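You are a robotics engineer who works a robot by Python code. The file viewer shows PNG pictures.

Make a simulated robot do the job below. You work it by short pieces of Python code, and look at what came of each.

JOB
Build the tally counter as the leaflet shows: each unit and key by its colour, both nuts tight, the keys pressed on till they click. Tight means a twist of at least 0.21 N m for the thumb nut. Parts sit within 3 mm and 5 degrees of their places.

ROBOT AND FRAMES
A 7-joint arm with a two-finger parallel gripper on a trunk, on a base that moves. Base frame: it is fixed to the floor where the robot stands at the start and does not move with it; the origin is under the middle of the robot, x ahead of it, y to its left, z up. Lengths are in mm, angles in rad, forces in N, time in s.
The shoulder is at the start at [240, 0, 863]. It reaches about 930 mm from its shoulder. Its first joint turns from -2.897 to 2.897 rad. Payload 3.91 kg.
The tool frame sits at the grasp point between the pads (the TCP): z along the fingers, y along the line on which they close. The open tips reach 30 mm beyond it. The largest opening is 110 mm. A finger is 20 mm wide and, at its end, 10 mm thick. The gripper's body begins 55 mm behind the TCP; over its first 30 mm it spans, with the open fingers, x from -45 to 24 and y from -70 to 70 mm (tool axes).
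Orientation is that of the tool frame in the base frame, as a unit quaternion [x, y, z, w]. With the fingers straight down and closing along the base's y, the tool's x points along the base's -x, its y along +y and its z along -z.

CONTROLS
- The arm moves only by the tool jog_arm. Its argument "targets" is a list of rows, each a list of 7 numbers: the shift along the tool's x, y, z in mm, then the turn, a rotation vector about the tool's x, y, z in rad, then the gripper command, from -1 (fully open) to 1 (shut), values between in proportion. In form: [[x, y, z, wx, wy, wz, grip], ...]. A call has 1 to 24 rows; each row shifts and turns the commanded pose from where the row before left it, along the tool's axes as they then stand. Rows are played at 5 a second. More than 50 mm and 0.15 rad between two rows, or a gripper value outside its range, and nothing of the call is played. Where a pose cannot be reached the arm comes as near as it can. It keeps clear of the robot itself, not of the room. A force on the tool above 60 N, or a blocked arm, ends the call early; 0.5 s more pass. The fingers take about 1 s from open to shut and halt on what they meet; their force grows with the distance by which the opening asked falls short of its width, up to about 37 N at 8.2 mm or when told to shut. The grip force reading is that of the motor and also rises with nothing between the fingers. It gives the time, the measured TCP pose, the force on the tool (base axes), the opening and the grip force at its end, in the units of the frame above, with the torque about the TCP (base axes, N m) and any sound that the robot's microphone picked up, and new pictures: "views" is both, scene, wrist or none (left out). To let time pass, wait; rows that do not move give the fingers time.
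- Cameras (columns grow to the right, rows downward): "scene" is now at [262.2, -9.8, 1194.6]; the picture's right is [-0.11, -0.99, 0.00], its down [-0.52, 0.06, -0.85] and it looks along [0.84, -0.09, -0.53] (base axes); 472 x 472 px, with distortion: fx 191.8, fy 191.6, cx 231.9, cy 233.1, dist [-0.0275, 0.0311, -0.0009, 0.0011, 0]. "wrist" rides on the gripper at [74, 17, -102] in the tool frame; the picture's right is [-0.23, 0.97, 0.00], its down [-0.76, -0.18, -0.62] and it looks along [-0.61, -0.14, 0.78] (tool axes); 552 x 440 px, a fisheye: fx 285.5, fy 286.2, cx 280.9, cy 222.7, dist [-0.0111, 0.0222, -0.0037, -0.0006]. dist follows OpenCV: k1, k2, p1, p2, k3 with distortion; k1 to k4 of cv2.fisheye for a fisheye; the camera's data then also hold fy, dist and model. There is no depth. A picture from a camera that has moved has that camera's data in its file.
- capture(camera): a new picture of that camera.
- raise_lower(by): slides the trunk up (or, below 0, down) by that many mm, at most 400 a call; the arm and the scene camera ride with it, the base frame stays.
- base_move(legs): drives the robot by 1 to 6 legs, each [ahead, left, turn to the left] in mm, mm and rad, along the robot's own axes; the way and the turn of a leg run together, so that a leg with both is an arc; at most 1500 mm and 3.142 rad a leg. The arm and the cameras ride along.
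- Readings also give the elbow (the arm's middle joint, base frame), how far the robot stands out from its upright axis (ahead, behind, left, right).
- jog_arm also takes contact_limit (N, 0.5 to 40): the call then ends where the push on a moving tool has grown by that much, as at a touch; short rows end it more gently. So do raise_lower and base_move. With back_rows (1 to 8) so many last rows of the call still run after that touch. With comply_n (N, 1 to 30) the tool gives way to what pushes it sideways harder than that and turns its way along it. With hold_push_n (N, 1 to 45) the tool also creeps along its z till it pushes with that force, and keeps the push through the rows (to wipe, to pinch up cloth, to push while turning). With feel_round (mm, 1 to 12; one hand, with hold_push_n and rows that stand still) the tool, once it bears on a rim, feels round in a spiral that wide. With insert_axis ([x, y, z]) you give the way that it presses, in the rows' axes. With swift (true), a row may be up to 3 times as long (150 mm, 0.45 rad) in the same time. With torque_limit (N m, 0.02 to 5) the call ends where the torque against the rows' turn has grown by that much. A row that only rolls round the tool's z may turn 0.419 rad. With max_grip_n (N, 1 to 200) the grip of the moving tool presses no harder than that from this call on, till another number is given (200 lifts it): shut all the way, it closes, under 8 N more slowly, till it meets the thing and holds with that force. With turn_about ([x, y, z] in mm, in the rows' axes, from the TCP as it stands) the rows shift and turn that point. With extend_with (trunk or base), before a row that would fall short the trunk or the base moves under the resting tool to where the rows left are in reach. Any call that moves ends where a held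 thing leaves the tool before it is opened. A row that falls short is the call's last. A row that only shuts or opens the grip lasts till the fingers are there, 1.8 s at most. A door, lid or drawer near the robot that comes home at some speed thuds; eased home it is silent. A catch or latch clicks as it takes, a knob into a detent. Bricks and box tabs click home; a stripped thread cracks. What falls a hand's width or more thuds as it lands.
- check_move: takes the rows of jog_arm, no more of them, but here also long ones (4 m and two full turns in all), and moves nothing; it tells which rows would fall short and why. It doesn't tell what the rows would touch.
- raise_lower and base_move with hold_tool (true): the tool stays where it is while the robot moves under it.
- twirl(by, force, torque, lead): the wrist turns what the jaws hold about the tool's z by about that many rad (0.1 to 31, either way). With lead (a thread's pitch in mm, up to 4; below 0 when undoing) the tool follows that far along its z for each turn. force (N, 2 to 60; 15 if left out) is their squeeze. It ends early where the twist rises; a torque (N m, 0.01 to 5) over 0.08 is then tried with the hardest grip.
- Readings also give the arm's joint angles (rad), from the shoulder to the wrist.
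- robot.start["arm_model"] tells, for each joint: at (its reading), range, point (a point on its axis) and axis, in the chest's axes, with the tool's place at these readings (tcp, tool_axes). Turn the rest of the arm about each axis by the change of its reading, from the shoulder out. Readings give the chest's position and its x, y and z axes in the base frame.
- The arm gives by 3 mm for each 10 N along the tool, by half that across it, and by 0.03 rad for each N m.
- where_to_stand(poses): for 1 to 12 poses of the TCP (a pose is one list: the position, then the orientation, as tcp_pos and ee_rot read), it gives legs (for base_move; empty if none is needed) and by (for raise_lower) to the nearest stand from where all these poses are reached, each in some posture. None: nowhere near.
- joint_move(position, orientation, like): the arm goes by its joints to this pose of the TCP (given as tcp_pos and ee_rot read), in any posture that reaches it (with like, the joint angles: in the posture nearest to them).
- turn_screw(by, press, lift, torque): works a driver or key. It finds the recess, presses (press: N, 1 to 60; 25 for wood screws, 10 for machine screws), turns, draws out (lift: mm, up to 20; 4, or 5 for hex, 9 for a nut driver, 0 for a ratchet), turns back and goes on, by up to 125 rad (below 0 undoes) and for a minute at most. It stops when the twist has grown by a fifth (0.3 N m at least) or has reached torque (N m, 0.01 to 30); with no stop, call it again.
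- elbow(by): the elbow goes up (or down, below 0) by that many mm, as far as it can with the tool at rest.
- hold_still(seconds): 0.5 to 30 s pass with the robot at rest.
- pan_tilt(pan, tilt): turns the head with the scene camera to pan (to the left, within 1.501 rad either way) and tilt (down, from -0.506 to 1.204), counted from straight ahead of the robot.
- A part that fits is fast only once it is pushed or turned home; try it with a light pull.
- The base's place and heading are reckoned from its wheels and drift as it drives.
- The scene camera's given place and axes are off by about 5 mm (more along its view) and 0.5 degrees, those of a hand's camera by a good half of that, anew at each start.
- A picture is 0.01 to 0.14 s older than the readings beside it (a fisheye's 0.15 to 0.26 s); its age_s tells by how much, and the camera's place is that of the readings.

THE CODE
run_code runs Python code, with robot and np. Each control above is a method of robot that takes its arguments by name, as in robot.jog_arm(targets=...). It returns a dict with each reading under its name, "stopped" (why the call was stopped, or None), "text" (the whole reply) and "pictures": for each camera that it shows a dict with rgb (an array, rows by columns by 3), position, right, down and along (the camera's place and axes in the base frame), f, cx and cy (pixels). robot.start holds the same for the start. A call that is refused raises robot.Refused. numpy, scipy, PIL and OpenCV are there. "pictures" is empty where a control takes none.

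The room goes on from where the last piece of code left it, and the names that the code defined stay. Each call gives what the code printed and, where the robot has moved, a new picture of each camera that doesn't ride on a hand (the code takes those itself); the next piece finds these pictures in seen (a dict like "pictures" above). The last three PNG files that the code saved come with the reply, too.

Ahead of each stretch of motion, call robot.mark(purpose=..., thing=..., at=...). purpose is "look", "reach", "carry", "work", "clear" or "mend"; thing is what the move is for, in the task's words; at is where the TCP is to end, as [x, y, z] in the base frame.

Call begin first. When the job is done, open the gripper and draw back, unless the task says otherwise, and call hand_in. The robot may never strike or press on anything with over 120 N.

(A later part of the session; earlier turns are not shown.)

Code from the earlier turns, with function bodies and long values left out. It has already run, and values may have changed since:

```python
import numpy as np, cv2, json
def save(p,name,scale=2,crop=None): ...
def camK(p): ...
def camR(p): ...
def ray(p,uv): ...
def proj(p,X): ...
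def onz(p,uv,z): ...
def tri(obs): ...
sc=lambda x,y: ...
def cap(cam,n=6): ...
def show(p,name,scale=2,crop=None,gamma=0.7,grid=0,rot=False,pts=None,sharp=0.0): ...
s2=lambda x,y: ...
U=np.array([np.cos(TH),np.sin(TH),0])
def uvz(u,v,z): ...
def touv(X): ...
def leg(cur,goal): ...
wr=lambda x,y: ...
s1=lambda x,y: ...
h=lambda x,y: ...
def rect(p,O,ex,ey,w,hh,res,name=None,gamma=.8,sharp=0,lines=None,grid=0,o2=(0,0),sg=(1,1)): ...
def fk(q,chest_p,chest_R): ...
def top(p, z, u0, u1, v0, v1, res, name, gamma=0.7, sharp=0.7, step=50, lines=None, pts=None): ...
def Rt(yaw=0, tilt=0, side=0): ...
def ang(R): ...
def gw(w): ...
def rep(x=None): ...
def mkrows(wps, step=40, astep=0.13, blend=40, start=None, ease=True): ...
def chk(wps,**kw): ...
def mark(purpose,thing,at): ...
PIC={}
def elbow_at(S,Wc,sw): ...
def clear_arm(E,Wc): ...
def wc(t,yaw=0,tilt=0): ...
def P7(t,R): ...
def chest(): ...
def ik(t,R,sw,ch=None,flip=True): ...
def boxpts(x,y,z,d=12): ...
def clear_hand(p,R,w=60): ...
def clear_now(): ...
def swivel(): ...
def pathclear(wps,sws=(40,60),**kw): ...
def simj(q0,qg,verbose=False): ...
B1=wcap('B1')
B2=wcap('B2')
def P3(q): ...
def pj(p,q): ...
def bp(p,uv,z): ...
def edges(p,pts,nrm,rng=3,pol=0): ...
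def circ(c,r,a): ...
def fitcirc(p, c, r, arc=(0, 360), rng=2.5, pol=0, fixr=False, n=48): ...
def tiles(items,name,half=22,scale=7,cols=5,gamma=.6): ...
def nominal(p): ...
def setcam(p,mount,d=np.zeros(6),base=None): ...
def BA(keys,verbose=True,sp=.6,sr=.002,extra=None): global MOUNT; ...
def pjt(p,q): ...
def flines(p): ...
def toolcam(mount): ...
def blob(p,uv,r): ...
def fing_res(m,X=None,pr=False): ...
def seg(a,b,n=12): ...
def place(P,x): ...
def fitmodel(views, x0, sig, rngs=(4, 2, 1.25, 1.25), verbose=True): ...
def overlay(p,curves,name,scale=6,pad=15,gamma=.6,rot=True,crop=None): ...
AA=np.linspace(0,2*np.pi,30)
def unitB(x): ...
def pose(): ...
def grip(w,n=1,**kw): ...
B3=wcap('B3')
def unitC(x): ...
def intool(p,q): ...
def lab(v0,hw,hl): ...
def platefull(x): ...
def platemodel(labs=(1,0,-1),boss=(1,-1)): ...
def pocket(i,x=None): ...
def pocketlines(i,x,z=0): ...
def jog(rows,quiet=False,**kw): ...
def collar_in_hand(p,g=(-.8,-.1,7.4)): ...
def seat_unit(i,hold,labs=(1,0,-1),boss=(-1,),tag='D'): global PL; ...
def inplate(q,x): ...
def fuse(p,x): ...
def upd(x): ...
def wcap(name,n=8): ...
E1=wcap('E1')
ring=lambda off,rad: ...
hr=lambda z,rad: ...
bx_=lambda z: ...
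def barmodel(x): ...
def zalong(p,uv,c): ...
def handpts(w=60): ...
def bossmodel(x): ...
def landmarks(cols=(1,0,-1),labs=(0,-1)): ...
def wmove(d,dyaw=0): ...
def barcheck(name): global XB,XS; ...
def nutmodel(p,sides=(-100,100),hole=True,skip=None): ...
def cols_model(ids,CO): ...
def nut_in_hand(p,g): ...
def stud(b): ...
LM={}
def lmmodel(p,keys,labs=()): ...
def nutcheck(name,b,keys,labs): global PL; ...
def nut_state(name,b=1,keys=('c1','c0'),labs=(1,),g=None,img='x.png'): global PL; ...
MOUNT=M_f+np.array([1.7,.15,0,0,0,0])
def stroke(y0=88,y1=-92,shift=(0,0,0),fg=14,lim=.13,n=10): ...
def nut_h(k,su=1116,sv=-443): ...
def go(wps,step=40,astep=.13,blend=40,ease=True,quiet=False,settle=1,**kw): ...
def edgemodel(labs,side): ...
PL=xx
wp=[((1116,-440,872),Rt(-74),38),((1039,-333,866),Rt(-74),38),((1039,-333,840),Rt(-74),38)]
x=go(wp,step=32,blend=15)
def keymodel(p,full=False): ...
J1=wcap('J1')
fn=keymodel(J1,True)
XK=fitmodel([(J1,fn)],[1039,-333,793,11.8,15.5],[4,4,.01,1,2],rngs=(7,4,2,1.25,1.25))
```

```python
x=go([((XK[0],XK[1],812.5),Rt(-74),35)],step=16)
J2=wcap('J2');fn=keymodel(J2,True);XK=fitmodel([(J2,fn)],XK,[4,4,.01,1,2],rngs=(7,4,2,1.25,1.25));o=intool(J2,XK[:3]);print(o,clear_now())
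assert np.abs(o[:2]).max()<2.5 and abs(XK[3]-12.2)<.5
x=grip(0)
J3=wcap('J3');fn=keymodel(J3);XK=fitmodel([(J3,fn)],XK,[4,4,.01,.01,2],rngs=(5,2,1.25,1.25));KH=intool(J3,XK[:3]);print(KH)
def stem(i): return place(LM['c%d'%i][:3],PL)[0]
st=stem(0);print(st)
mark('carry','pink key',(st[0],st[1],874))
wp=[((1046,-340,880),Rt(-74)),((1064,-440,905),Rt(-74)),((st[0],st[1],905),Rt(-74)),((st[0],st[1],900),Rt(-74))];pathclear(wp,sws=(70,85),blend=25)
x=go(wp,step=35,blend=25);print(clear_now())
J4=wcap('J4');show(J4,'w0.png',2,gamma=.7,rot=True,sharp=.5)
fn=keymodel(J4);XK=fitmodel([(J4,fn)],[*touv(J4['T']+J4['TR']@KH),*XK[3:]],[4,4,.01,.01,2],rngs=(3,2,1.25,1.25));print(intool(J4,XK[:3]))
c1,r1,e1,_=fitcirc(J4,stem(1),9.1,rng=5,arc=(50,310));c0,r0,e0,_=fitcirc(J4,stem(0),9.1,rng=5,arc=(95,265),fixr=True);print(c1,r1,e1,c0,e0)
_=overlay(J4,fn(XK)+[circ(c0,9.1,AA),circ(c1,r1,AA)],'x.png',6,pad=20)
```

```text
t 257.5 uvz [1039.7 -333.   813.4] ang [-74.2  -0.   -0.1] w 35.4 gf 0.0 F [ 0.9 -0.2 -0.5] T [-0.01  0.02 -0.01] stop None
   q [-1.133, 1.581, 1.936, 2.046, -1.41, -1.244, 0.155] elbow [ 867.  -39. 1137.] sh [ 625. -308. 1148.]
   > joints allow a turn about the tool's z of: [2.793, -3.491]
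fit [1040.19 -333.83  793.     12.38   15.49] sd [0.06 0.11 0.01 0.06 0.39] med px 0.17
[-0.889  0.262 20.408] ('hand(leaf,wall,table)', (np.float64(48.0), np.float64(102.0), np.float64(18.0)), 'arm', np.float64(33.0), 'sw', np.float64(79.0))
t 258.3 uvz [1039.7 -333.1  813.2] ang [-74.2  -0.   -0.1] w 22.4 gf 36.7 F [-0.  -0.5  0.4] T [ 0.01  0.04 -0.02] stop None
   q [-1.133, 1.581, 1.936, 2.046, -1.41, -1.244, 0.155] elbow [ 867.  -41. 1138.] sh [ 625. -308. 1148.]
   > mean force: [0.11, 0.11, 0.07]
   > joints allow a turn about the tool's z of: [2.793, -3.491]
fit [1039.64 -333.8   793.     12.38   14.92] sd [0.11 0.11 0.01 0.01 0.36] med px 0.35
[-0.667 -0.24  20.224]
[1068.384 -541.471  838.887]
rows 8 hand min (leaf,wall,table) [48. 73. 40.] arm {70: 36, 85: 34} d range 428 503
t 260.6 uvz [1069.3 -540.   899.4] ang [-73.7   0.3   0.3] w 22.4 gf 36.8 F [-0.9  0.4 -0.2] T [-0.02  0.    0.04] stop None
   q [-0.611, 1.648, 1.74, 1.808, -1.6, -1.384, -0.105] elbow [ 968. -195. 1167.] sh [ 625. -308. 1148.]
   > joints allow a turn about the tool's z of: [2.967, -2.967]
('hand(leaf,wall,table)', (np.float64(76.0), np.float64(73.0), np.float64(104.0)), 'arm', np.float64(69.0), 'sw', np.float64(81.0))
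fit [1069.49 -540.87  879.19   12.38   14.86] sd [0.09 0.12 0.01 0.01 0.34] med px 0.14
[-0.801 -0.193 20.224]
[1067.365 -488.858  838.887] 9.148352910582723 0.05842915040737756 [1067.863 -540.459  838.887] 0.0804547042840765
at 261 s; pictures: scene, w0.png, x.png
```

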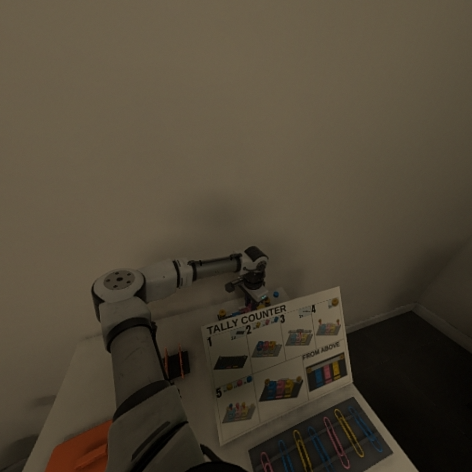

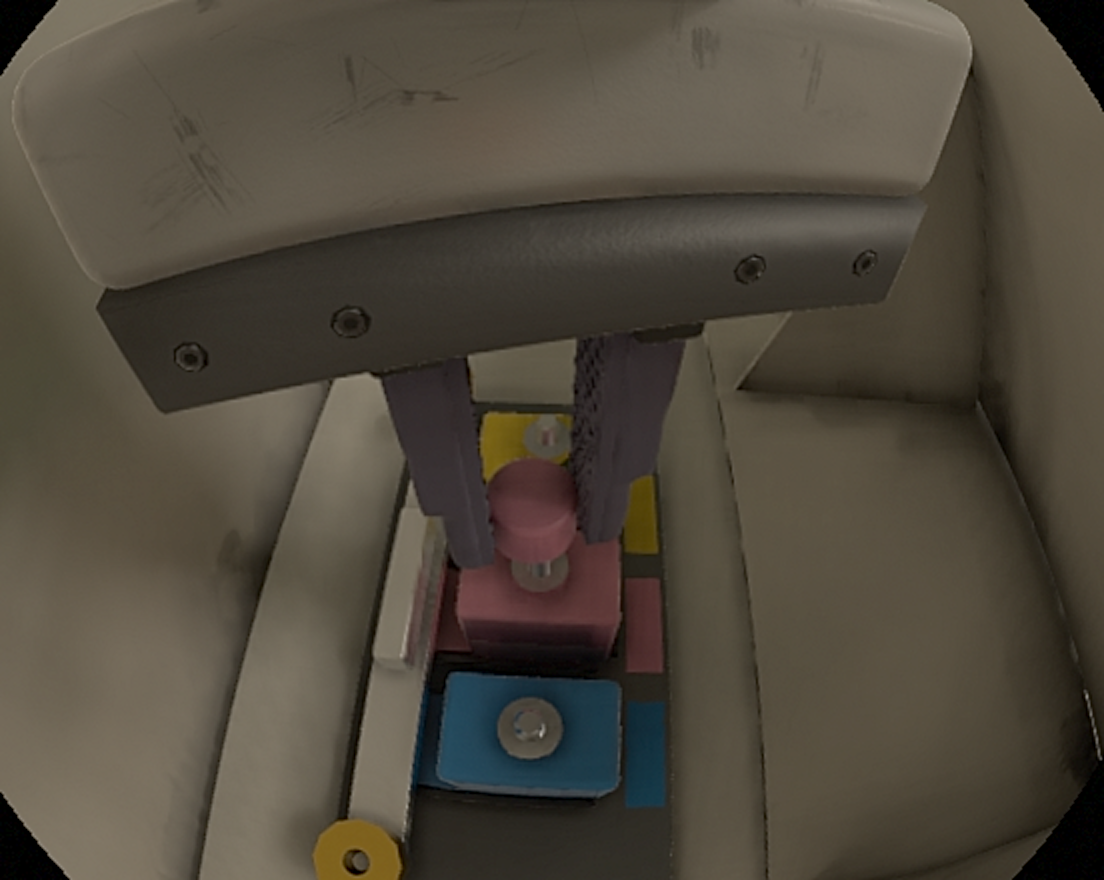

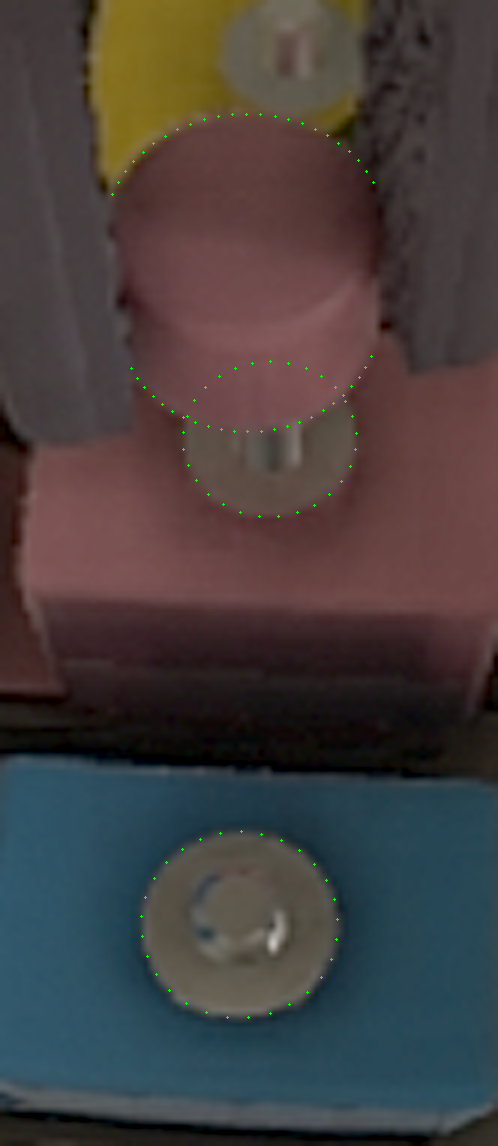

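```python
def keycheck(name,i,ref,off):
    # target stem = reference collar + offset measured in the hover picture
    p=wcap(name);c,rr,e,_=fitcirc(p,ref,9.1,rng=5,arc=(50,310));k=touv(p['T']+p['TR']@KH);d=c+off-k
    fn=keymodel(p);xk=fitmodel([(p,fn)],[*k,12.38,15],[4,4,.01,.01,2],rngs=(4,2,1.25,1.25),verbose=False)
    print('ref',c.round(2),round(rr,2),round(e,2),'collar - key top',d.round(2),'key slip',(xk[:3]-k).round(2));_=overlay(p,fn(xk)+[circ(c,rr,AA),circ(c+off,9.1,AA)],'x.png',5,pad=25);return d
d=c0-XK[:3];x=jog([wmove([d[0],d[1],-7]),wmove([0,0,-5]),[0,0,0]])
d=keycheck('J5',0,c1,c0-c1);assert np.abs(d[:2]).max()<1.5
x=jog([wmove([d[0]*.7,d[1]*.7,-1.5])]+[wmove([0,0,-1.5])]*8,contact_limit=4)
d=keycheck('J6',0,c1,c0-c1)
```

```text
t 261.4 uvz [1067.1 -539.9  887.1] ang [-73.8   0.2   0.3] w 22.4 gf 37.3 F [-0.4  0.7 -1.1] T [0.02 0.01 0.02] stop None
   q [-0.609, 1.628, 1.758, 1.808, -1.578, -1.372, -0.108] elbow [ 970. -198. 1160.] sh [ 625. -308. 1148.]
   > joints allow a turn about the tool's z of: [2.967, -2.967]
ref [1066.51 -489.49  838.89] 9.09 0.04 collar - key top [ -0.18  -0.43 -27.98] key slip [ 0.27 -0.89  0.  ]
t 263.6 uvz [1067.8 -540.5  874.4] ang [-73.7   0.3   0.3] w 22.4 gf 36.8 F [0.8 0.6 1. ] T [-0.03 -0.   -0.03] stop None
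   q [-0.606, 1.609, 1.775, 1.801, -1.555, -1.361, -0.11] elbow [ 972. -200. 1152.] sh [ 625. -308. 1148.]
   > joints allow a turn about the tool's z of: [2.967, -2.793]
ref [1067.28 -489.64  838.89] 9.16 0.03 collar - key top [ -0.12  -0.   -15.32] key slip [ 0.24 -0.81  0.  ]
at 264 s; pictures: scene, x.png
```

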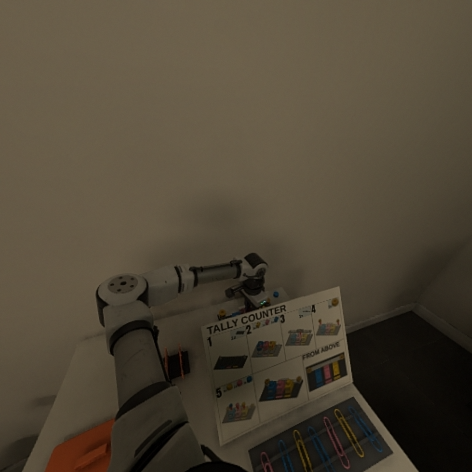

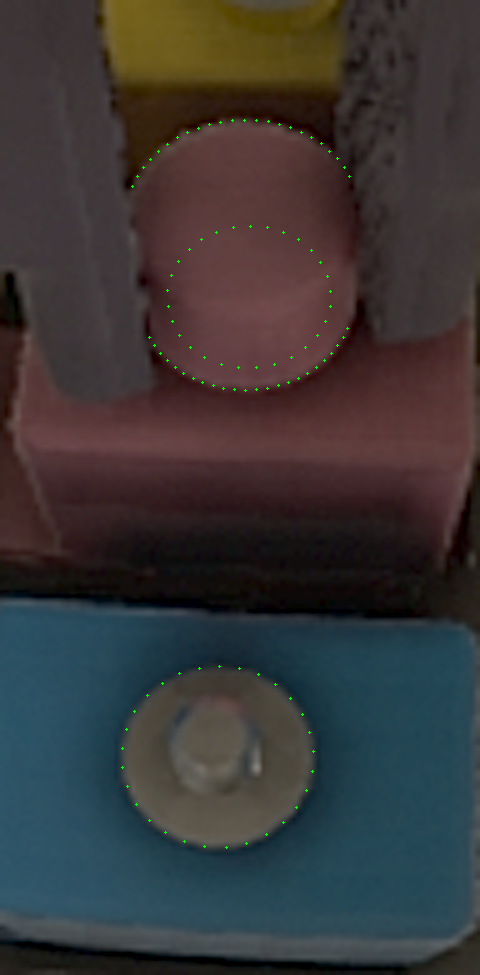

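```python
mark('work','pink key',(1067.8,-540.5,872))
x=jog([[0,0,1]]*7+[[0,0,0]]*2,contact_limit=25)
d=keycheck('J7',0,c1,c0-c1)
```

```text
t 265.6 uvz [1068.5 -540.9  872.7] ang [-73.8   0.3   0.3] w 22.4 gf 36.5 F [-0.   1.6 13.4] T [ 0.03  0.14 -0.02] stop None
   q [-0.602, 1.604, 1.775, 1.796, -1.552, -1.361, -0.108] elbow [ 970. -202. 1147.] sh [ 626. -309. 1147.]
   > mean force: [-0.22, 0.89, 12.95]
   > joints allow a turn about the tool's z of: [2.967, -2.967]
   > heard: snap
ref [1068.33 -489.74  838.89] 9.16 0.04 collar - key top [  0.2    0.37 -13.55] key slip [ 0.23 -0.83  0.  ]
at 266 s; pictures: scene, x.png
```

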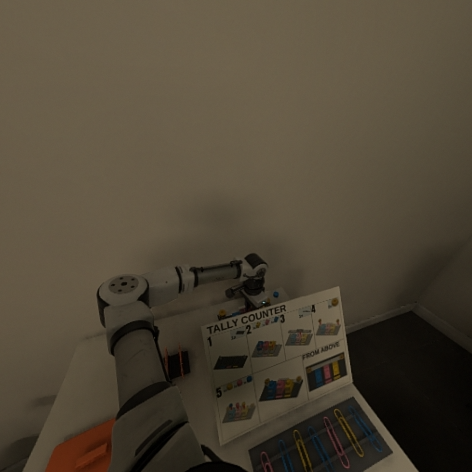

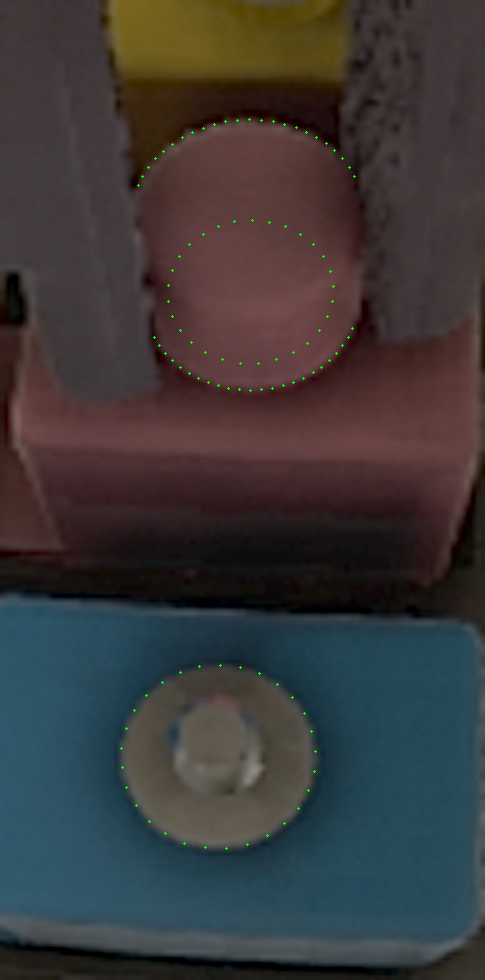

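```python
x=jog([[0,0,-3.5],[0,0,-2],[0,0,-1.3]]+[[0,0,0]]*2)
d=keycheck('J8',0,c1,c0-c1)
for k in ('F4','G0'):
    p=PIC[k];setcam(p,MOUNT,p['d']);fn=keymodel(p,True);xk=fitmodel([(p,fn)],[1156,-707,793,12.2,15],[4,4,.01,.3,1],rngs=(7,4,2,1.25,1.25))
_=overlay(p,fn(xk),'x2.png',9,pad=20)
```

```text
t 266.8 uvz [1067.7 -540.9  873.2] ang [-73.7   0.1   0.1] w 22.4 gf 37.1 F [-0.3  1.  -1.9] T [ 0.02  0.16 -0.01] stop None
   q [-0.6, 1.634, 1.784, 1.799, -1.583, -1.347, -0.108] elbow [ 969. -201. 1158.] sh [ 626. -309. 1141.]
   > mean force: [0.38, -0.44, -1.53]
   > joints allow a turn about the tool's z of: [2.967, -2.793]
ref [1067.31 -489.71  838.89] 9.18 0.04 collar - key top [  0.1    0.29 -14.05] key slip [ 0.19 -0.83  0.  ]
fit [1156.48 -709.25  793.     11.69   15.57] sd [0.12 0.22 0.01 0.13 0.37] med px 0.05
fit [1157.98 -707.33  793.     11.51   15.48] sd [0.15 0.21 0.01 0.11 0.37] med px 0.1
at 267 s; pictures: scene, x.png, x2.png
```

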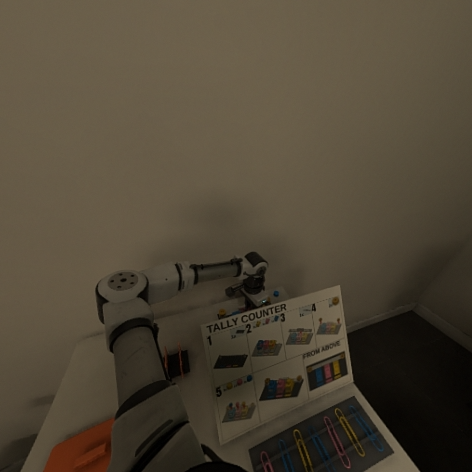

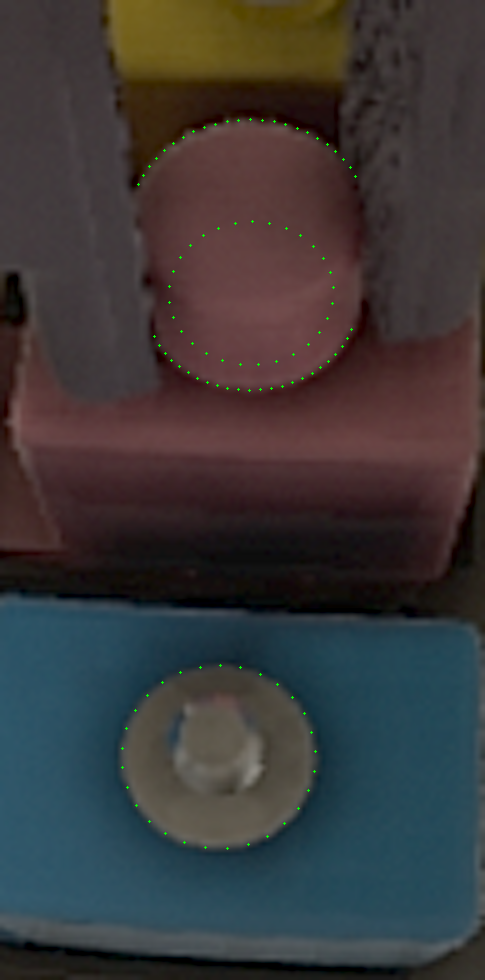

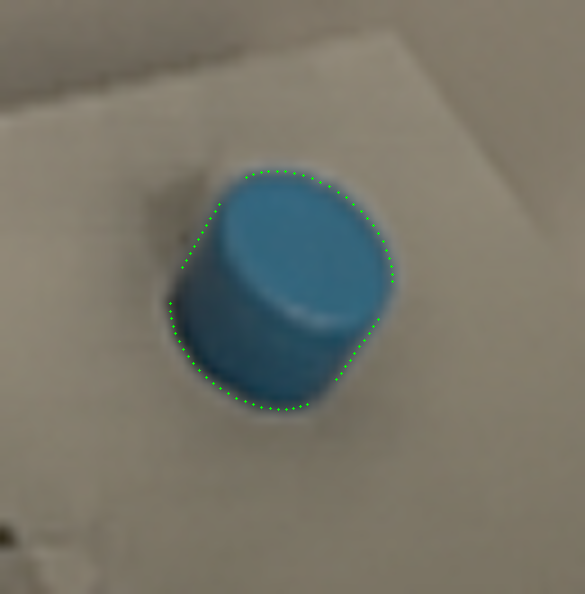

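```python
mark('clear','pink key',(1068,-541,905))
x=jog([[0,0,0,0,0,0,gw(35)],[0,0,-12,0,0,0,gw(36)]],quiet=True)
RB=Rt(0,4);tb=np.array([1157,-708.5,785.5])-touv(RB@[0,0,27.5])
mark('reach','blue key',tb)
wp=[((1072,-548,908),Rt(-66),38),((1125,-670,895),Rt(-10,3),38),(tb+[0,0,65],RB,38),(tb+[0,0,30],RB,38)];pathclear(wp,sws=(60,70,80),blend=18);pathclear(wp+[(tb,RB)],sws=(50,60,70,80),blend=18)
x=go(wp,step=35,blend=18);print(clear_now())
K1=wcap('K1');fn=keymodel(K1,True);XK=fitmodel([(K1,fn)],[1157,-708.5,793,12,15.5],[4,4,.01,1,2],rngs=(8,5,3,2,1.25,1.25));_=overlay(K1,fn(XK),'x.png',9,pad=20);print(intool(K1,XK[:3]))
show(K1,'w0.png',2,gamma=.7,rot=True,sharp=.5)
```

```text
rows 12 hand min (leaf,wall,table) [76. 14. 47.] arm {60: 64, 70: 50, 80: 30} d range 505 660
rows 13 hand min (leaf,wall,table) [76. 14. 17.] arm {50: 56, 60: 47, 70: 33, 80: 14} d range 505 665
t 271.3 uvz [1156.  -708.5  843.1] ang [-0.   4.  -0.2] w 37.8 gf 0.1 F [ 0.4 -0.2  0. ] T [0.03 0.02 0.03] stop None
   q [-0.058, 1.527, 1.794, 1.042, -1.58, -1.326, -1.199] elbow [ 978. -394. 1123.] sh [ 625. -308. 1145.]
   > joints allow a turn about the tool's z of: [4.189, -1.745]
('hand(leaf,wall,table)', (np.float64(125.0), np.float64(13.0), np.float64(47.0)), 'arm', np.float64(34.0), 'sw', np.float64(80.0))
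fit [1158.11 -708.6   793.     11.58   17.26] sd [0.13 0.07 0.01 0.08 0.48] med px 0.15
[ 1.382  0.09  50.1  ]
at 271 s; pictures: scene, x.png, w0.png
```

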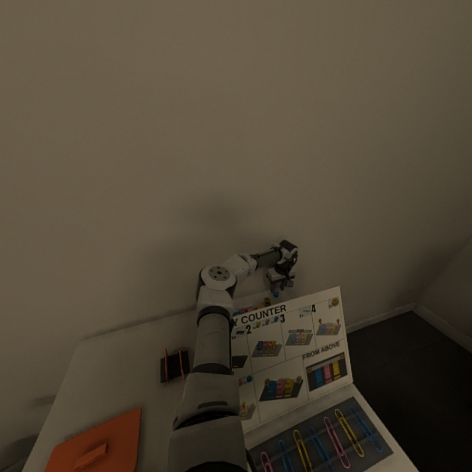

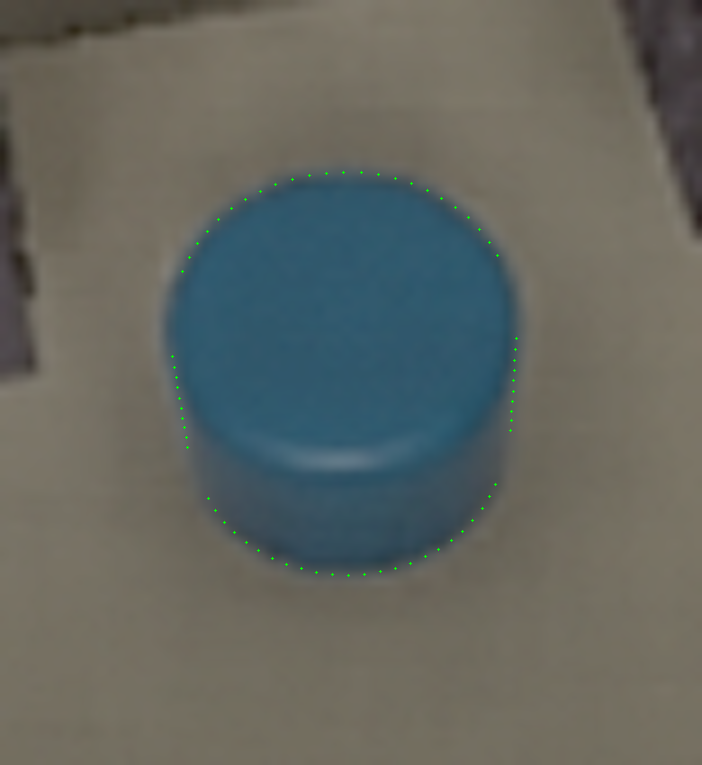

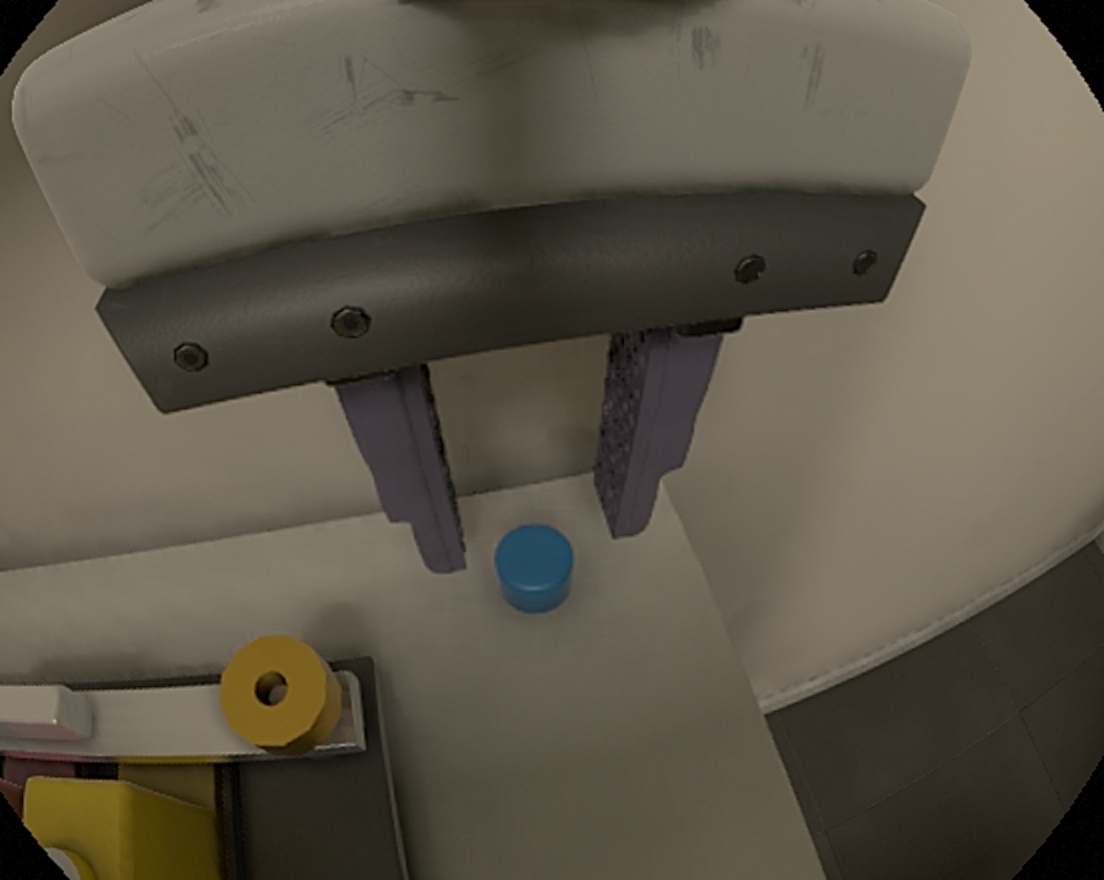

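```python
x=upd(robot.elbow(by=45));print(clear_now())
K1=wcap('K1');XK=fitmodel([(K1,keymodel(K1,True))],XK,[4,4,.01,1,2],rngs=(5,3,2,1.25,1.25))
tb=np.array([XK[0]-.3,XK[1],785.5])-touv(RB@[0,0,27.7])
x=go([(tb,RB,35)],step=16)
K2=wcap('K2');fn=keymodel(K2,True);XK=fitmodel([(K2,fn)],XK,[4,4,.01,1,2],rngs=(7,4,2,1.25,1.25));o=intool(K2,XK[:3]);print(o,clear_now())
assert np.abs(o[:2]).max()<2.8 and abs(XK[3]-11.8)<.6
x=grip(0)
K3=wcap('K3');fn=keymodel(K3);XK=fitmodel([(K3,fn)],XK,[4,4,.01,.01,2],rngs=(5,2,1.25,1.25));KH=intool(K3,XK[:3]);print(KH);_=overlay(K3,fn(XK),'x.png',7,pad=20);KA=ang(K3['TR'])
```

```text
('hand(leaf,wall,table)', (np.float64(124.0), np.float64(13.0), np.float64(48.0)), 'arm', np.float64(63.0), 'sw', np.float64(62.0))
fit [1155.98 -708.21  793.     11.48   17.81] sd [0.13 0.07 0.01 0.08 0.52] med px 0.15
t 273.6 uvz [1153.6 -706.9  813.4] ang [-0.   4.1  0.4] w 34.6 gf 0.1 F [-0.2  0.   0.6] T [-0.01  0.02  0.  ] stop None
   q [0.01, 1.623, 2.077, 1.016, -1.827, -1.154, -1.178] elbow [ 971. -414. 1145.] sh [ 626. -309. 1144.]
   > joints allow a turn about the tool's z of: [4.189, -1.92]
fit [1157.37 -707.78  793.     11.82   16.13] sd [0.14 0.08 0.01 0.09 0.44] med px 0.16
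[-2.278 -1.033 20.654] ('hand(leaf,wall,table)', (np.float64(137.0), np.float64(15.0), np.float64(18.0)), 'arm', np.float64(45.0), 'sw', np.float64(63.0))
t 274.3 uvz [1153.2 -707.   813.4] ang [-0.   4.1  0.4] w 22.8 gf 36.6 F [ 0.3 -0.4  0.6] T [-0.01  0.02  0.03] stop None
   q [0.01, 1.623, 2.077, 1.018, -1.827, -1.154, -1.178] elbow [ 971. -414. 1145.] sh [ 626. -309. 1144.]
   > mean force: [0.15, 0.25, 0.18]
   > joints allow a turn about the tool's z of: [4.189, -1.92]
fit [1156.17 -706.89  793.     11.82   15.65] sd [0.11 0.11 0.01 0.01 0.26] med px 0.14
[-1.53  -0.048 20.605]
at 274 s; pictures: scene, x.png
```

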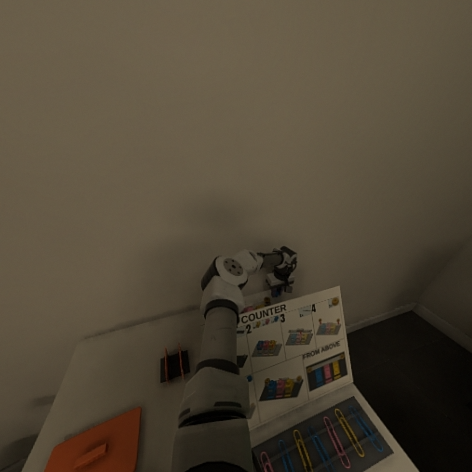

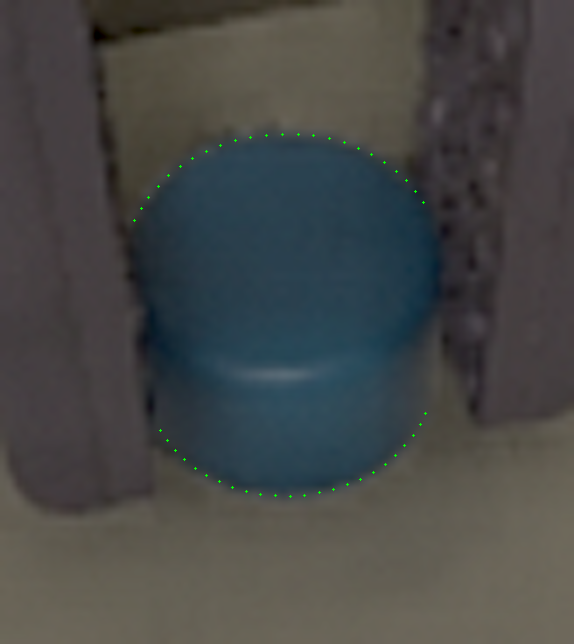

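```python
RK=Rt(-45,4.1);s1_=np.array([1067.3,-489.7,838.9]);tk=s1_+[0,0,42]-touv(RK@KH)
mark('carry','blue key',tk-[0,0,28])
wp=[((1146,-704,880),Rt(-3,4.1)),((1110,-620,908),Rt(-20,4.1)),(tk+[0,0,6],RK),(tk,RK)];pathclear(wp+[(tk-[0,0,28],RK)],sws=(63,75),blend=25)
x=go(wp,step=35,blend=25);print(clear_now())
K4=wcap('K4');show(K4,'w0.png',2,gamma=.7,rot=True,sharp=.5)
fn=keymodel(K4);XK=fitmodel([(K4,fn)],[*touv(K4['T']+K4['TR']@KH),*XK[3:]],[4,4,.01,.01,2],rngs=(3,2,1.25,1.25));print(intool(K4,XK[:3]))
PL=fitmodel([(K4,edgemodel((1,0,-1),0))],PL,[4,4,3,3],rngs=(5,3,2,1.25,1.25))
c1,r1,e1,_=fitcirc(K4,stem(1),9.1,rng=5,arc=(95,265),fixr=True);print(c1,e1,stem(1),c1-XK[:3])
_=overlay(K4,fn(XK)+[circ(c1,r1,AA)]+edgemodel((1,0,-1),0)(PL),'x.png',5,pad=20)
```

```text
rows 10 hand min (leaf,wall,table) [52. 17. 38.] arm {63: 58, 75: 39} d range 464 656
t 276.9 uvz [1064.  -488.2  900.8] ang [-45.    4.5  -0.3] w 22.8 gf 36.7 F [ 0.2  0.4 -0.4] T [-0.    0.04  0.06] stop None
   q [-0.731, 1.88, 1.909, 1.95, -1.712, -1.082, -0.562] elbow [ 941. -161. 1247.] sh [ 624. -308. 1148.]
   > joints allow a turn about the tool's z of: [3.491, -2.443]
('hand(leaf,wall,table)', (np.float64(52.0), np.float64(76.0), np.float64(105.0)), 'arm', np.float64(75.0), 'sw', np.float64(64.0))
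fit [1066.09 -490.57  880.4    11.82   15.8 ] sd [0.1  0.11 0.01 0.01 0.27] med px 0.17
[-1.548 -0.063 20.606]
fit [1025.26 -543.26  786.21    0.51] sd [0.06 0.21 0.38 0.08] med px 0.09
[1065.786 -491.169  837.51 ] 0.03474323828372127 [1065.975 -491.814  837.51 ] [ -0.299  -0.603 -42.889]
at 277 s; pictures: scene, w0.png, x.png
```

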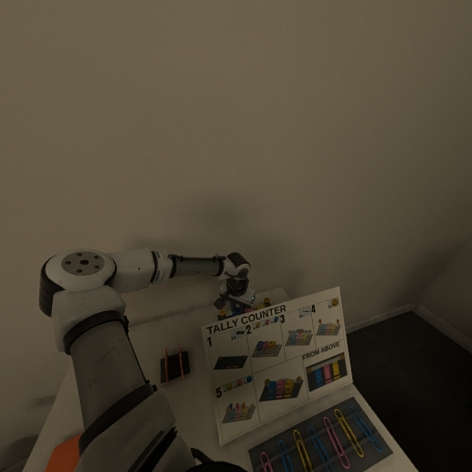

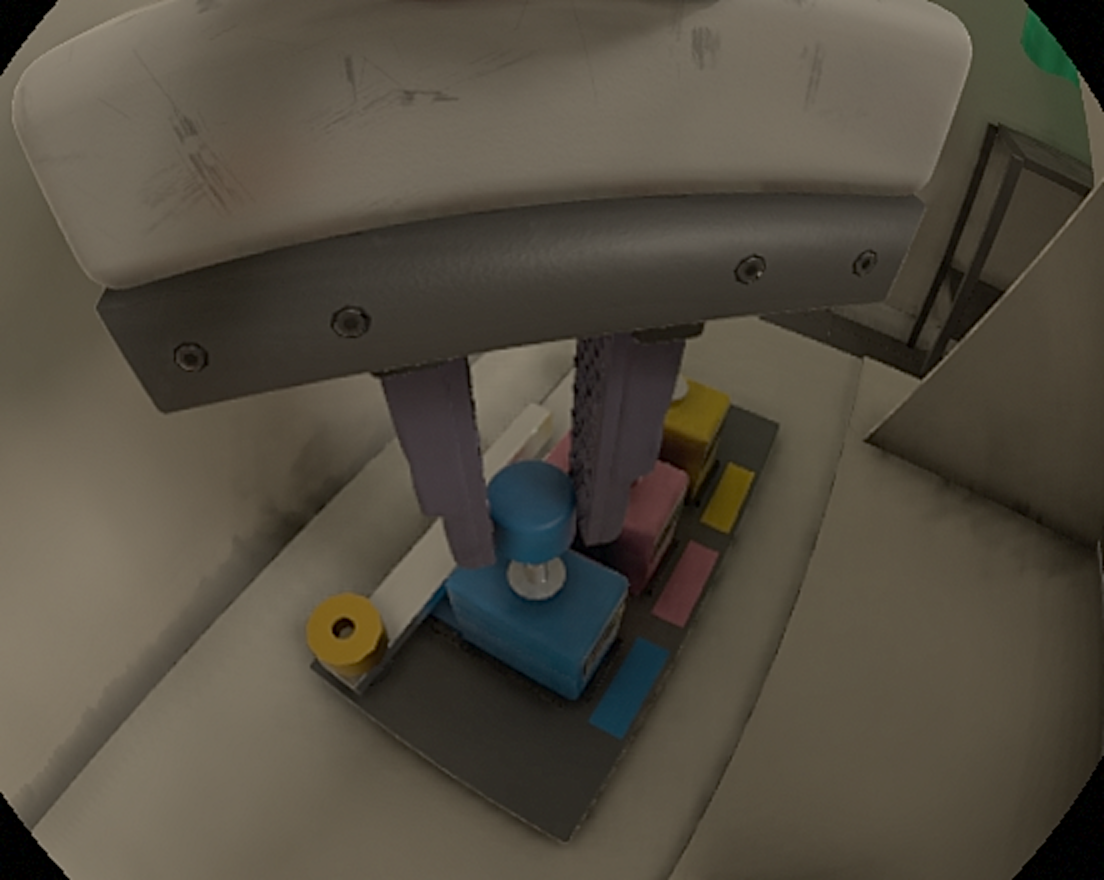

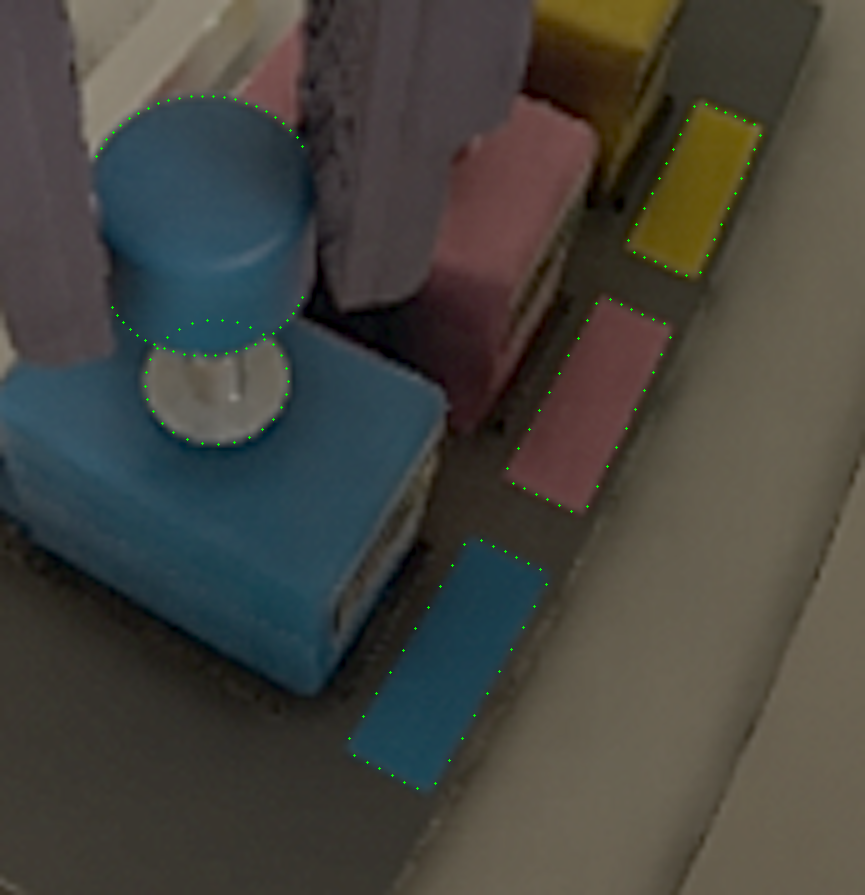

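```python
x=jog([wmove([-.5,-.35,-8]),wmove([0,0,-6])],quiet=True)
x=jog([wmove([0,0,-1.5])]*9,contact_limit=4)
kt=touv(pose()[0]+pose()[1]@KH);print('key top',kt)
if kt[2]<856:
    mark('work','blue key',touv(pose()[0])-[0,0,1.5])
    x=jog([wmove([0,0,-1])]*7+[[0,0,0]]*2,contact_limit=25);print('key top',touv(pose()[0]+pose()[1]@KH))
    if 'snap' in x['text']:
        up=x['wrist_force'][2]/2.2+1.4
        x=jog([wmove([0,0,up*.5]),wmove([0,0,up*.3]),wmove([0,0,up*.2])]+[[0,0,0]]*2);print('key top',touv(pose()[0]+pose()[1]@KH))
K5=wcap('K5');show(K5,'w0.png',2,gamma=.7,rot=True,sharp=.5)
```

```text
t 280.1 uvz [1064.4 -487.   875.3] ang [-44.8   4.3  -0.3] w 22.8 gf 37.2 F [-0.1  1.  -1.3] T [0.07 0.03 0.05] stop stopped in row 9: the force on the tool changed by as much as was asked; the commanded pose now lies on the row's line, as far along as the tool got
   q [-0.717, 1.836, 1.95, 1.939, -1.658, -1.065, -0.581] elbow [ 946. -166. 1230.] sh [ 625. -308. 1148.]
   > joints allow a turn about the tool's z of: [3.491, -2.443]
   > heard: snap
   > stopped in row 9: the force on the tool changed by as much as was asked; the commanded pose now lies on the row's line, as far along as the tool got
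key top [1066.519 -489.248  854.846]
t 282.1 uvz [1064.9 -487.6  874.7] ang [-44.9   4.3  -0.2] w 22.8 gf 37.3 F [-4.2  2.9 12.3] T [ 0.06  0.12 -0.02] stop None
   q [-0.714, 1.833, 1.95, 1.936, -1.656, -1.068, -0.579] elbow [ 947. -165. 1228.] sh [ 625. -309. 1147.]
   > mean force: [-4.49, 1.92, 13.21]
   > joints allow a turn about the tool's z of: [3.491, -2.443]
key top [1067.032 -489.853  854.292]
at 282 s; pictures: scene, w0.png
```

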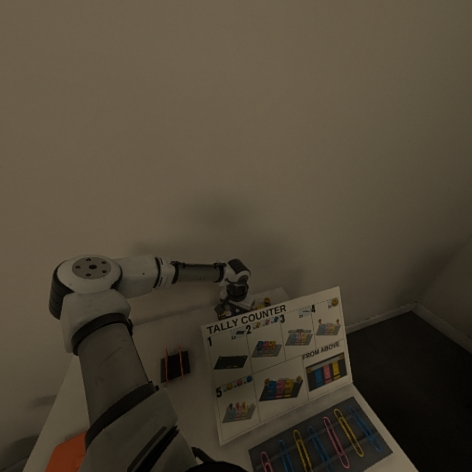

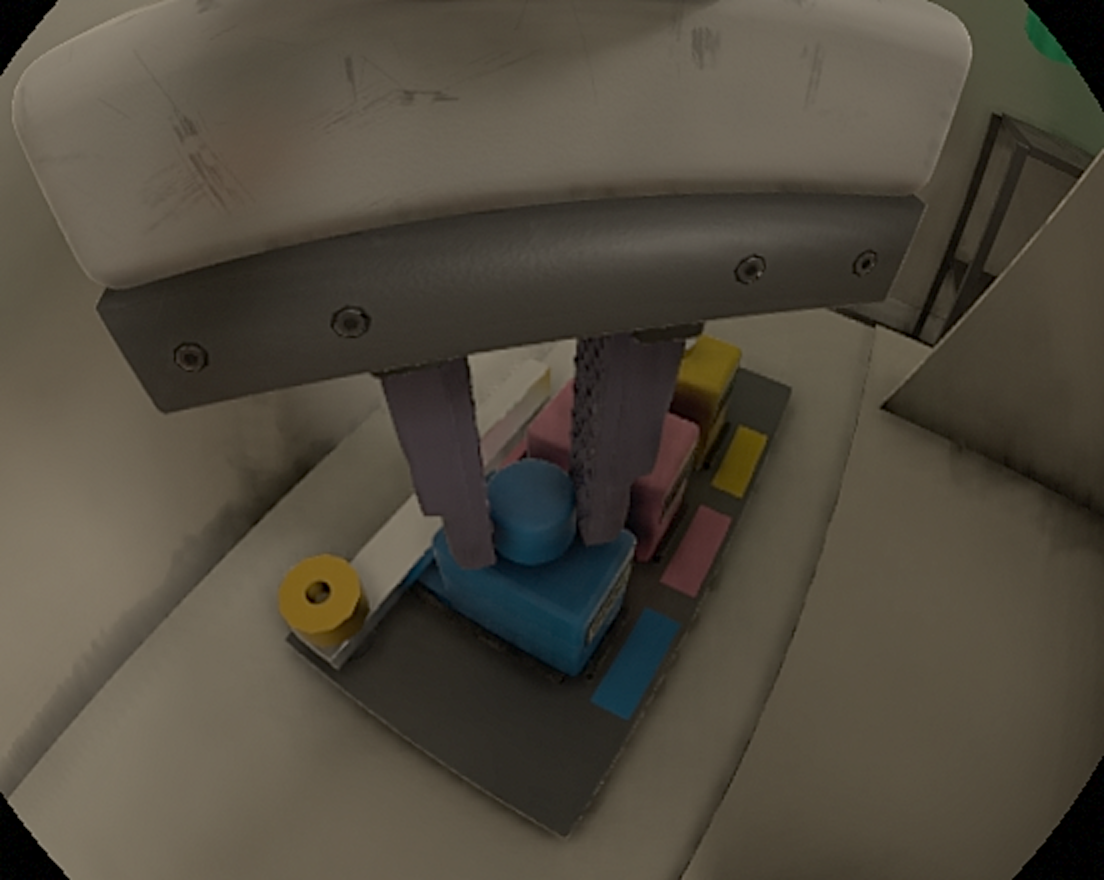

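```python
x=jog([wmove([0,0,4.5]),wmove([0,0,2.5]),wmove([0,0,1.3])]+[[0,0,0]]*2);print('key top',touv(pose()[0]+pose()[1]@KH))
for S in [(500,-308,1145),(485,-308,1145),(470,-308,1145)]:
    S=np.array(S,float);w1=wc((1069,-593,872));print(S,[round(clear_arm(elbow_at(S,w1,sw),w1)) for sw in (55,70,80)],[round(np.linalg.norm(wc((757,-237,z))-S)) for z in (813,850,880)])
X,e=tri([(B1,wr(685,634)),(B2,wr(737,676)),(B3,wr(832,642))]);print('box top corner',touv(X),e)
X,e=tri([(B2,wr(737,667)),(B3,wr(810,636)),(E1,wr(199,673))]);print('bracket',touv(X),e,bp(B3,wr(708,648),785))
```

```text
t 283.2 uvz [1065.2 -487.6  875.5] ang [-44.9   4.3  -0.3] w 22.8 gf 36.8 F [-0.6  0.4 -3.7] T [ 0.01  0.05 -0.04] stop None
   q [-0.717, 1.833, 1.944, 1.937, -1.658, -1.07, -0.579] elbow [ 947. -167. 1230.] sh [ 625. -308. 1147.]
   > mean force: [-0.44, 0.09, -2.73]
   > joints allow a turn about the tool's z of: [3.491, -2.443]
key top [1067.267 -489.884  855.021]
[ 500. -308. 1145.] [46, 38, 23] [295, 281, 273]
[ 485. -308. 1145.] [42, 34, 23] [308, 295, 287]
[ 470. -308. 1145.] [37, 30, 24] [322, 309, 302]
box top corner [ 767.111 -195.109  836.   ] [[-0.5, 0.5], [0.3, -2.3], [0.7, 2.4]]
bracket [ 758.546 -208.667  809.9  ] [[4.0, 3.6], [3.6, 10.1], [4.1, -12.5]] [ 777.065 -210.71   785.   ]
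at 283 s; pictures: scene
```

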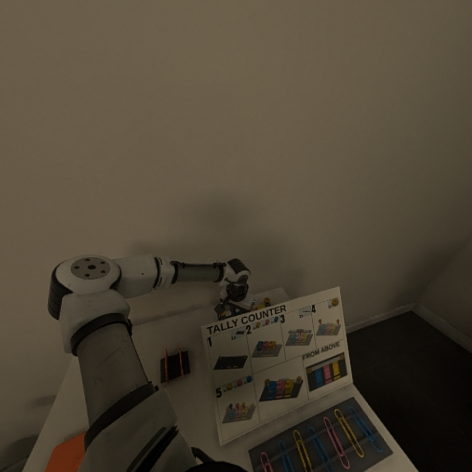

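```python
mark('clear','blue key',(1070,-480,910))
x=jog([[0,0,0,0,0,0,gw(35)],[0,0,-12,0,0,0,gw(36)]],quiet=True)
mark('reach','yellow key',(757,-237,813))
wp=[((1070,-478,908),Rt(-47,3),38),((1075,-290,900),Rt(-68),38),((1010,-232,890),Rt(-78),38)];pathclear(wp,sws=(65,80),blend=25)
x=go(wp,blend=25)
b=x['robot x, y, heading'];g=np.array([b[0],b[1],0])-135*U
x=upd(robot.base_move(legs=[leg(b,[g[0],g[1],b[2]])]));rep(x)
L0=wcap('L0');print('leaflet corner',pj(L0,(786.9,-346,778)));show(L0,'l0.png',2,gamma=.7,rot=True,sharp=.5,pts=[pj(L0,(786.9,-346,778)),pj(L0,(757,-237,793))])
wp=[((775,-237,872),Rt(-80),38),((757,-237,845),Rt(-80),38)];pathclear(wp,sws=(65,80),blend=15);chk(wp+[((757,-237,813),Rt(-80))],blend=15)
```

```text
rows 9 hand min (leaf,wall,table) [59. 64. 95.] arm {65: 83, 80: 69} d range 396 467
t 286.8 uvz [1008.  -231.2  891.2] ang [-78.1  -0.   -0.1] w 37.6 gf 0.0 F [-0.5 -0.1  0. ] T [ 0.    0.01 -0.01] stop None
   q [-1.419, 1.861, 1.885, 2.183, -1.641, -1.154, 0.457] elbow [ 777.    8. 1241.] sh [ 625. -308. 1147.]
   > joints allow a turn about the tool's z of: [2.443, -3.491]
t 288.4 uvz [ 876.5 -232.2  891.9] ang [-78.   -0.1  -0.1] w 37.6 gf 0.0 F [0.2 0.6 0.5] T [-0.07 -0.02 -0.01] stop None
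   q [-1.417, 1.861, 1.885, 2.182, -1.642, -1.154, 0.457] elbow [ 645.    5. 1239.] sh [ 493. -309. 1148.]
leaflet corner [[198.627 237.303]]
rows 5 hand min (leaf,wall,table) [ 63. 286.  50.] arm {65: 88, 80: 88} d range 291 377
6 every row is in reach
at 288 s; pictures: scene, l0.png
```

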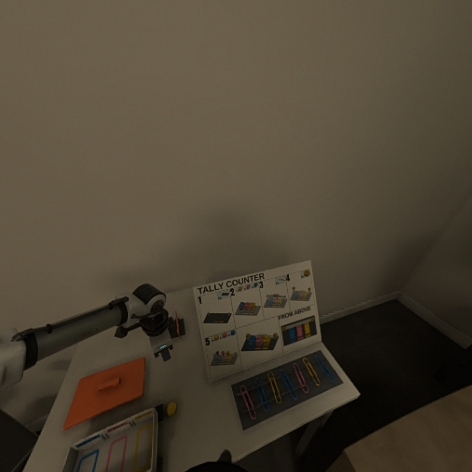

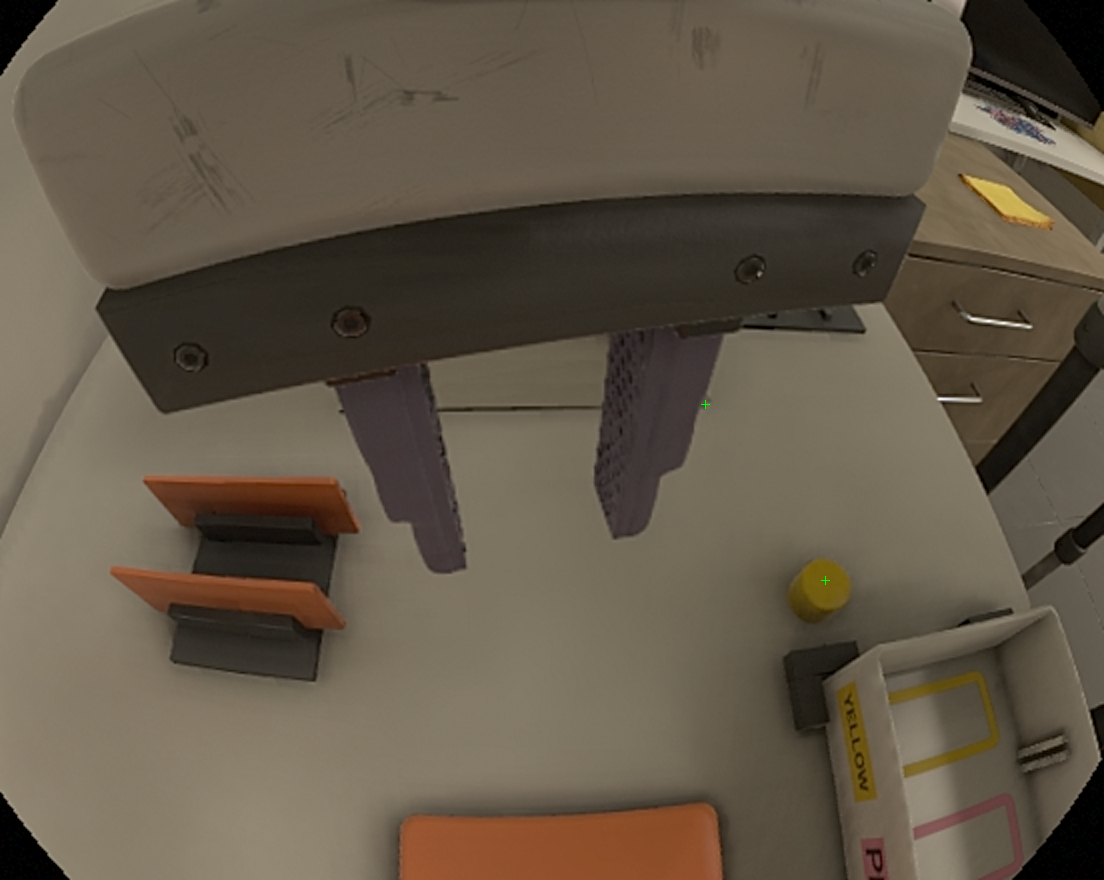

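```python
x=go(wp,blend=15,step=35)
L1=wcap('L1');fn=keymodel(L1,True);XK=fitmodel([(L1,fn)],[757,-236,793,12.2,15.5],[4,4,.01,1,2],rngs=(8,5,3,2,1.25,1.25));_=overlay(L1,fn(XK),'x0.png',6,pad=45);print(intool(L1,XK[:3]))
assert abs(XK[3]-12.2)<.7 and np.abs(intool(L1,XK[:3])[:2]).max()<5
x=go([((XK[0],XK[1],812.8),Rt(-80),35)],step=16)
L2=wcap('L2');fn=keymodel(L2,True);XK=fitmodel([(L2,fn)],XK,[4,4,.01,1,2],rngs=(7,4,2,1.25,1.25));o=intool(L2,XK[:3]);print(o)
assert np.abs(o[:2]).max()<2.8 and abs(XK[3]-12.2)<.7
x=grip(0)
L3=wcap('L3');fn=keymodel(L3);XK=fitmodel([(L3,fn)],XK,[4,4,.01,.01,2],rngs=(5,2,1.25,1.25));KH=intool(L3,XK[:3]);print(KH);_=overlay(L3,fn(XK),'x.png',6,pad=30)
```

```text
t 290.1 uvz [ 755.7 -237.5  844.1] ang [-80.1  -0.1   0.2] w 37.6 gf 0.0 F [ 0.6  0.5 -0.7] T [-0.02 -0.01 -0.02] stop None
   q [-1.58, 1.84, 2.051, 2.513, -1.333, -1.075, 0.267] elbow [ 591.   31. 1230.] sh [ 493. -309. 1147.]
   > joints allow a turn about the tool's z of: [1.571, -3.665]
fit [ 757.68 -233.97  793.     12.15   13.54] sd [0.06 0.11 0.01 0.06 0.52] med px 0.14
[ 3.07   2.386 51.153]
t 291.9 uvz [ 758.5 -233.4  813.3] ang [-80.1  -0.    0. ] w 34.6 gf 0.0 F [-1.1 -0.7  0. ] T [ 0.05 -0.01  0.03] stop None
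   q [-1.557, 1.778, 2.133, 2.466, -1.246, -1.063, 0.262] elbow [ 596.   32. 1202.] sh [ 493. -309. 1147.]
   > joints allow a turn about the tool's z of: [2.269, -3.665]
fit [ 756.96 -234.32  793.     12.16   13.94] sd [0.06 0.1  0.01 0.06 0.43] med px 0.19
[-0.654 -1.706 20.281]
t 292.6 uvz [ 759.6 -233.5  813.4] ang [-80.    0.2  -0. ] w 22.9 gf 36.9 F [ 0.4  0.1 -0.2] T [ 0.01 -0.01  0.01] stop None
   q [-1.559, 1.777, 2.131, 2.463, -1.25, -1.061, 0.267] elbow [ 596.   32. 1202.] sh [ 493. -309. 1147.]
   > mean force: [0.0, -0.04, 0.02]
   > joints allow a turn about the tool's z of: [2.269, -3.665]
fit [ 759.67 -234.28  793.     12.16   14.27] sd [0.1  0.1  0.01 0.01 0.29] med px 0.19
[-0.711 -0.024 20.384]
at 293 s; pictures: scene, x0.png, x.png
```

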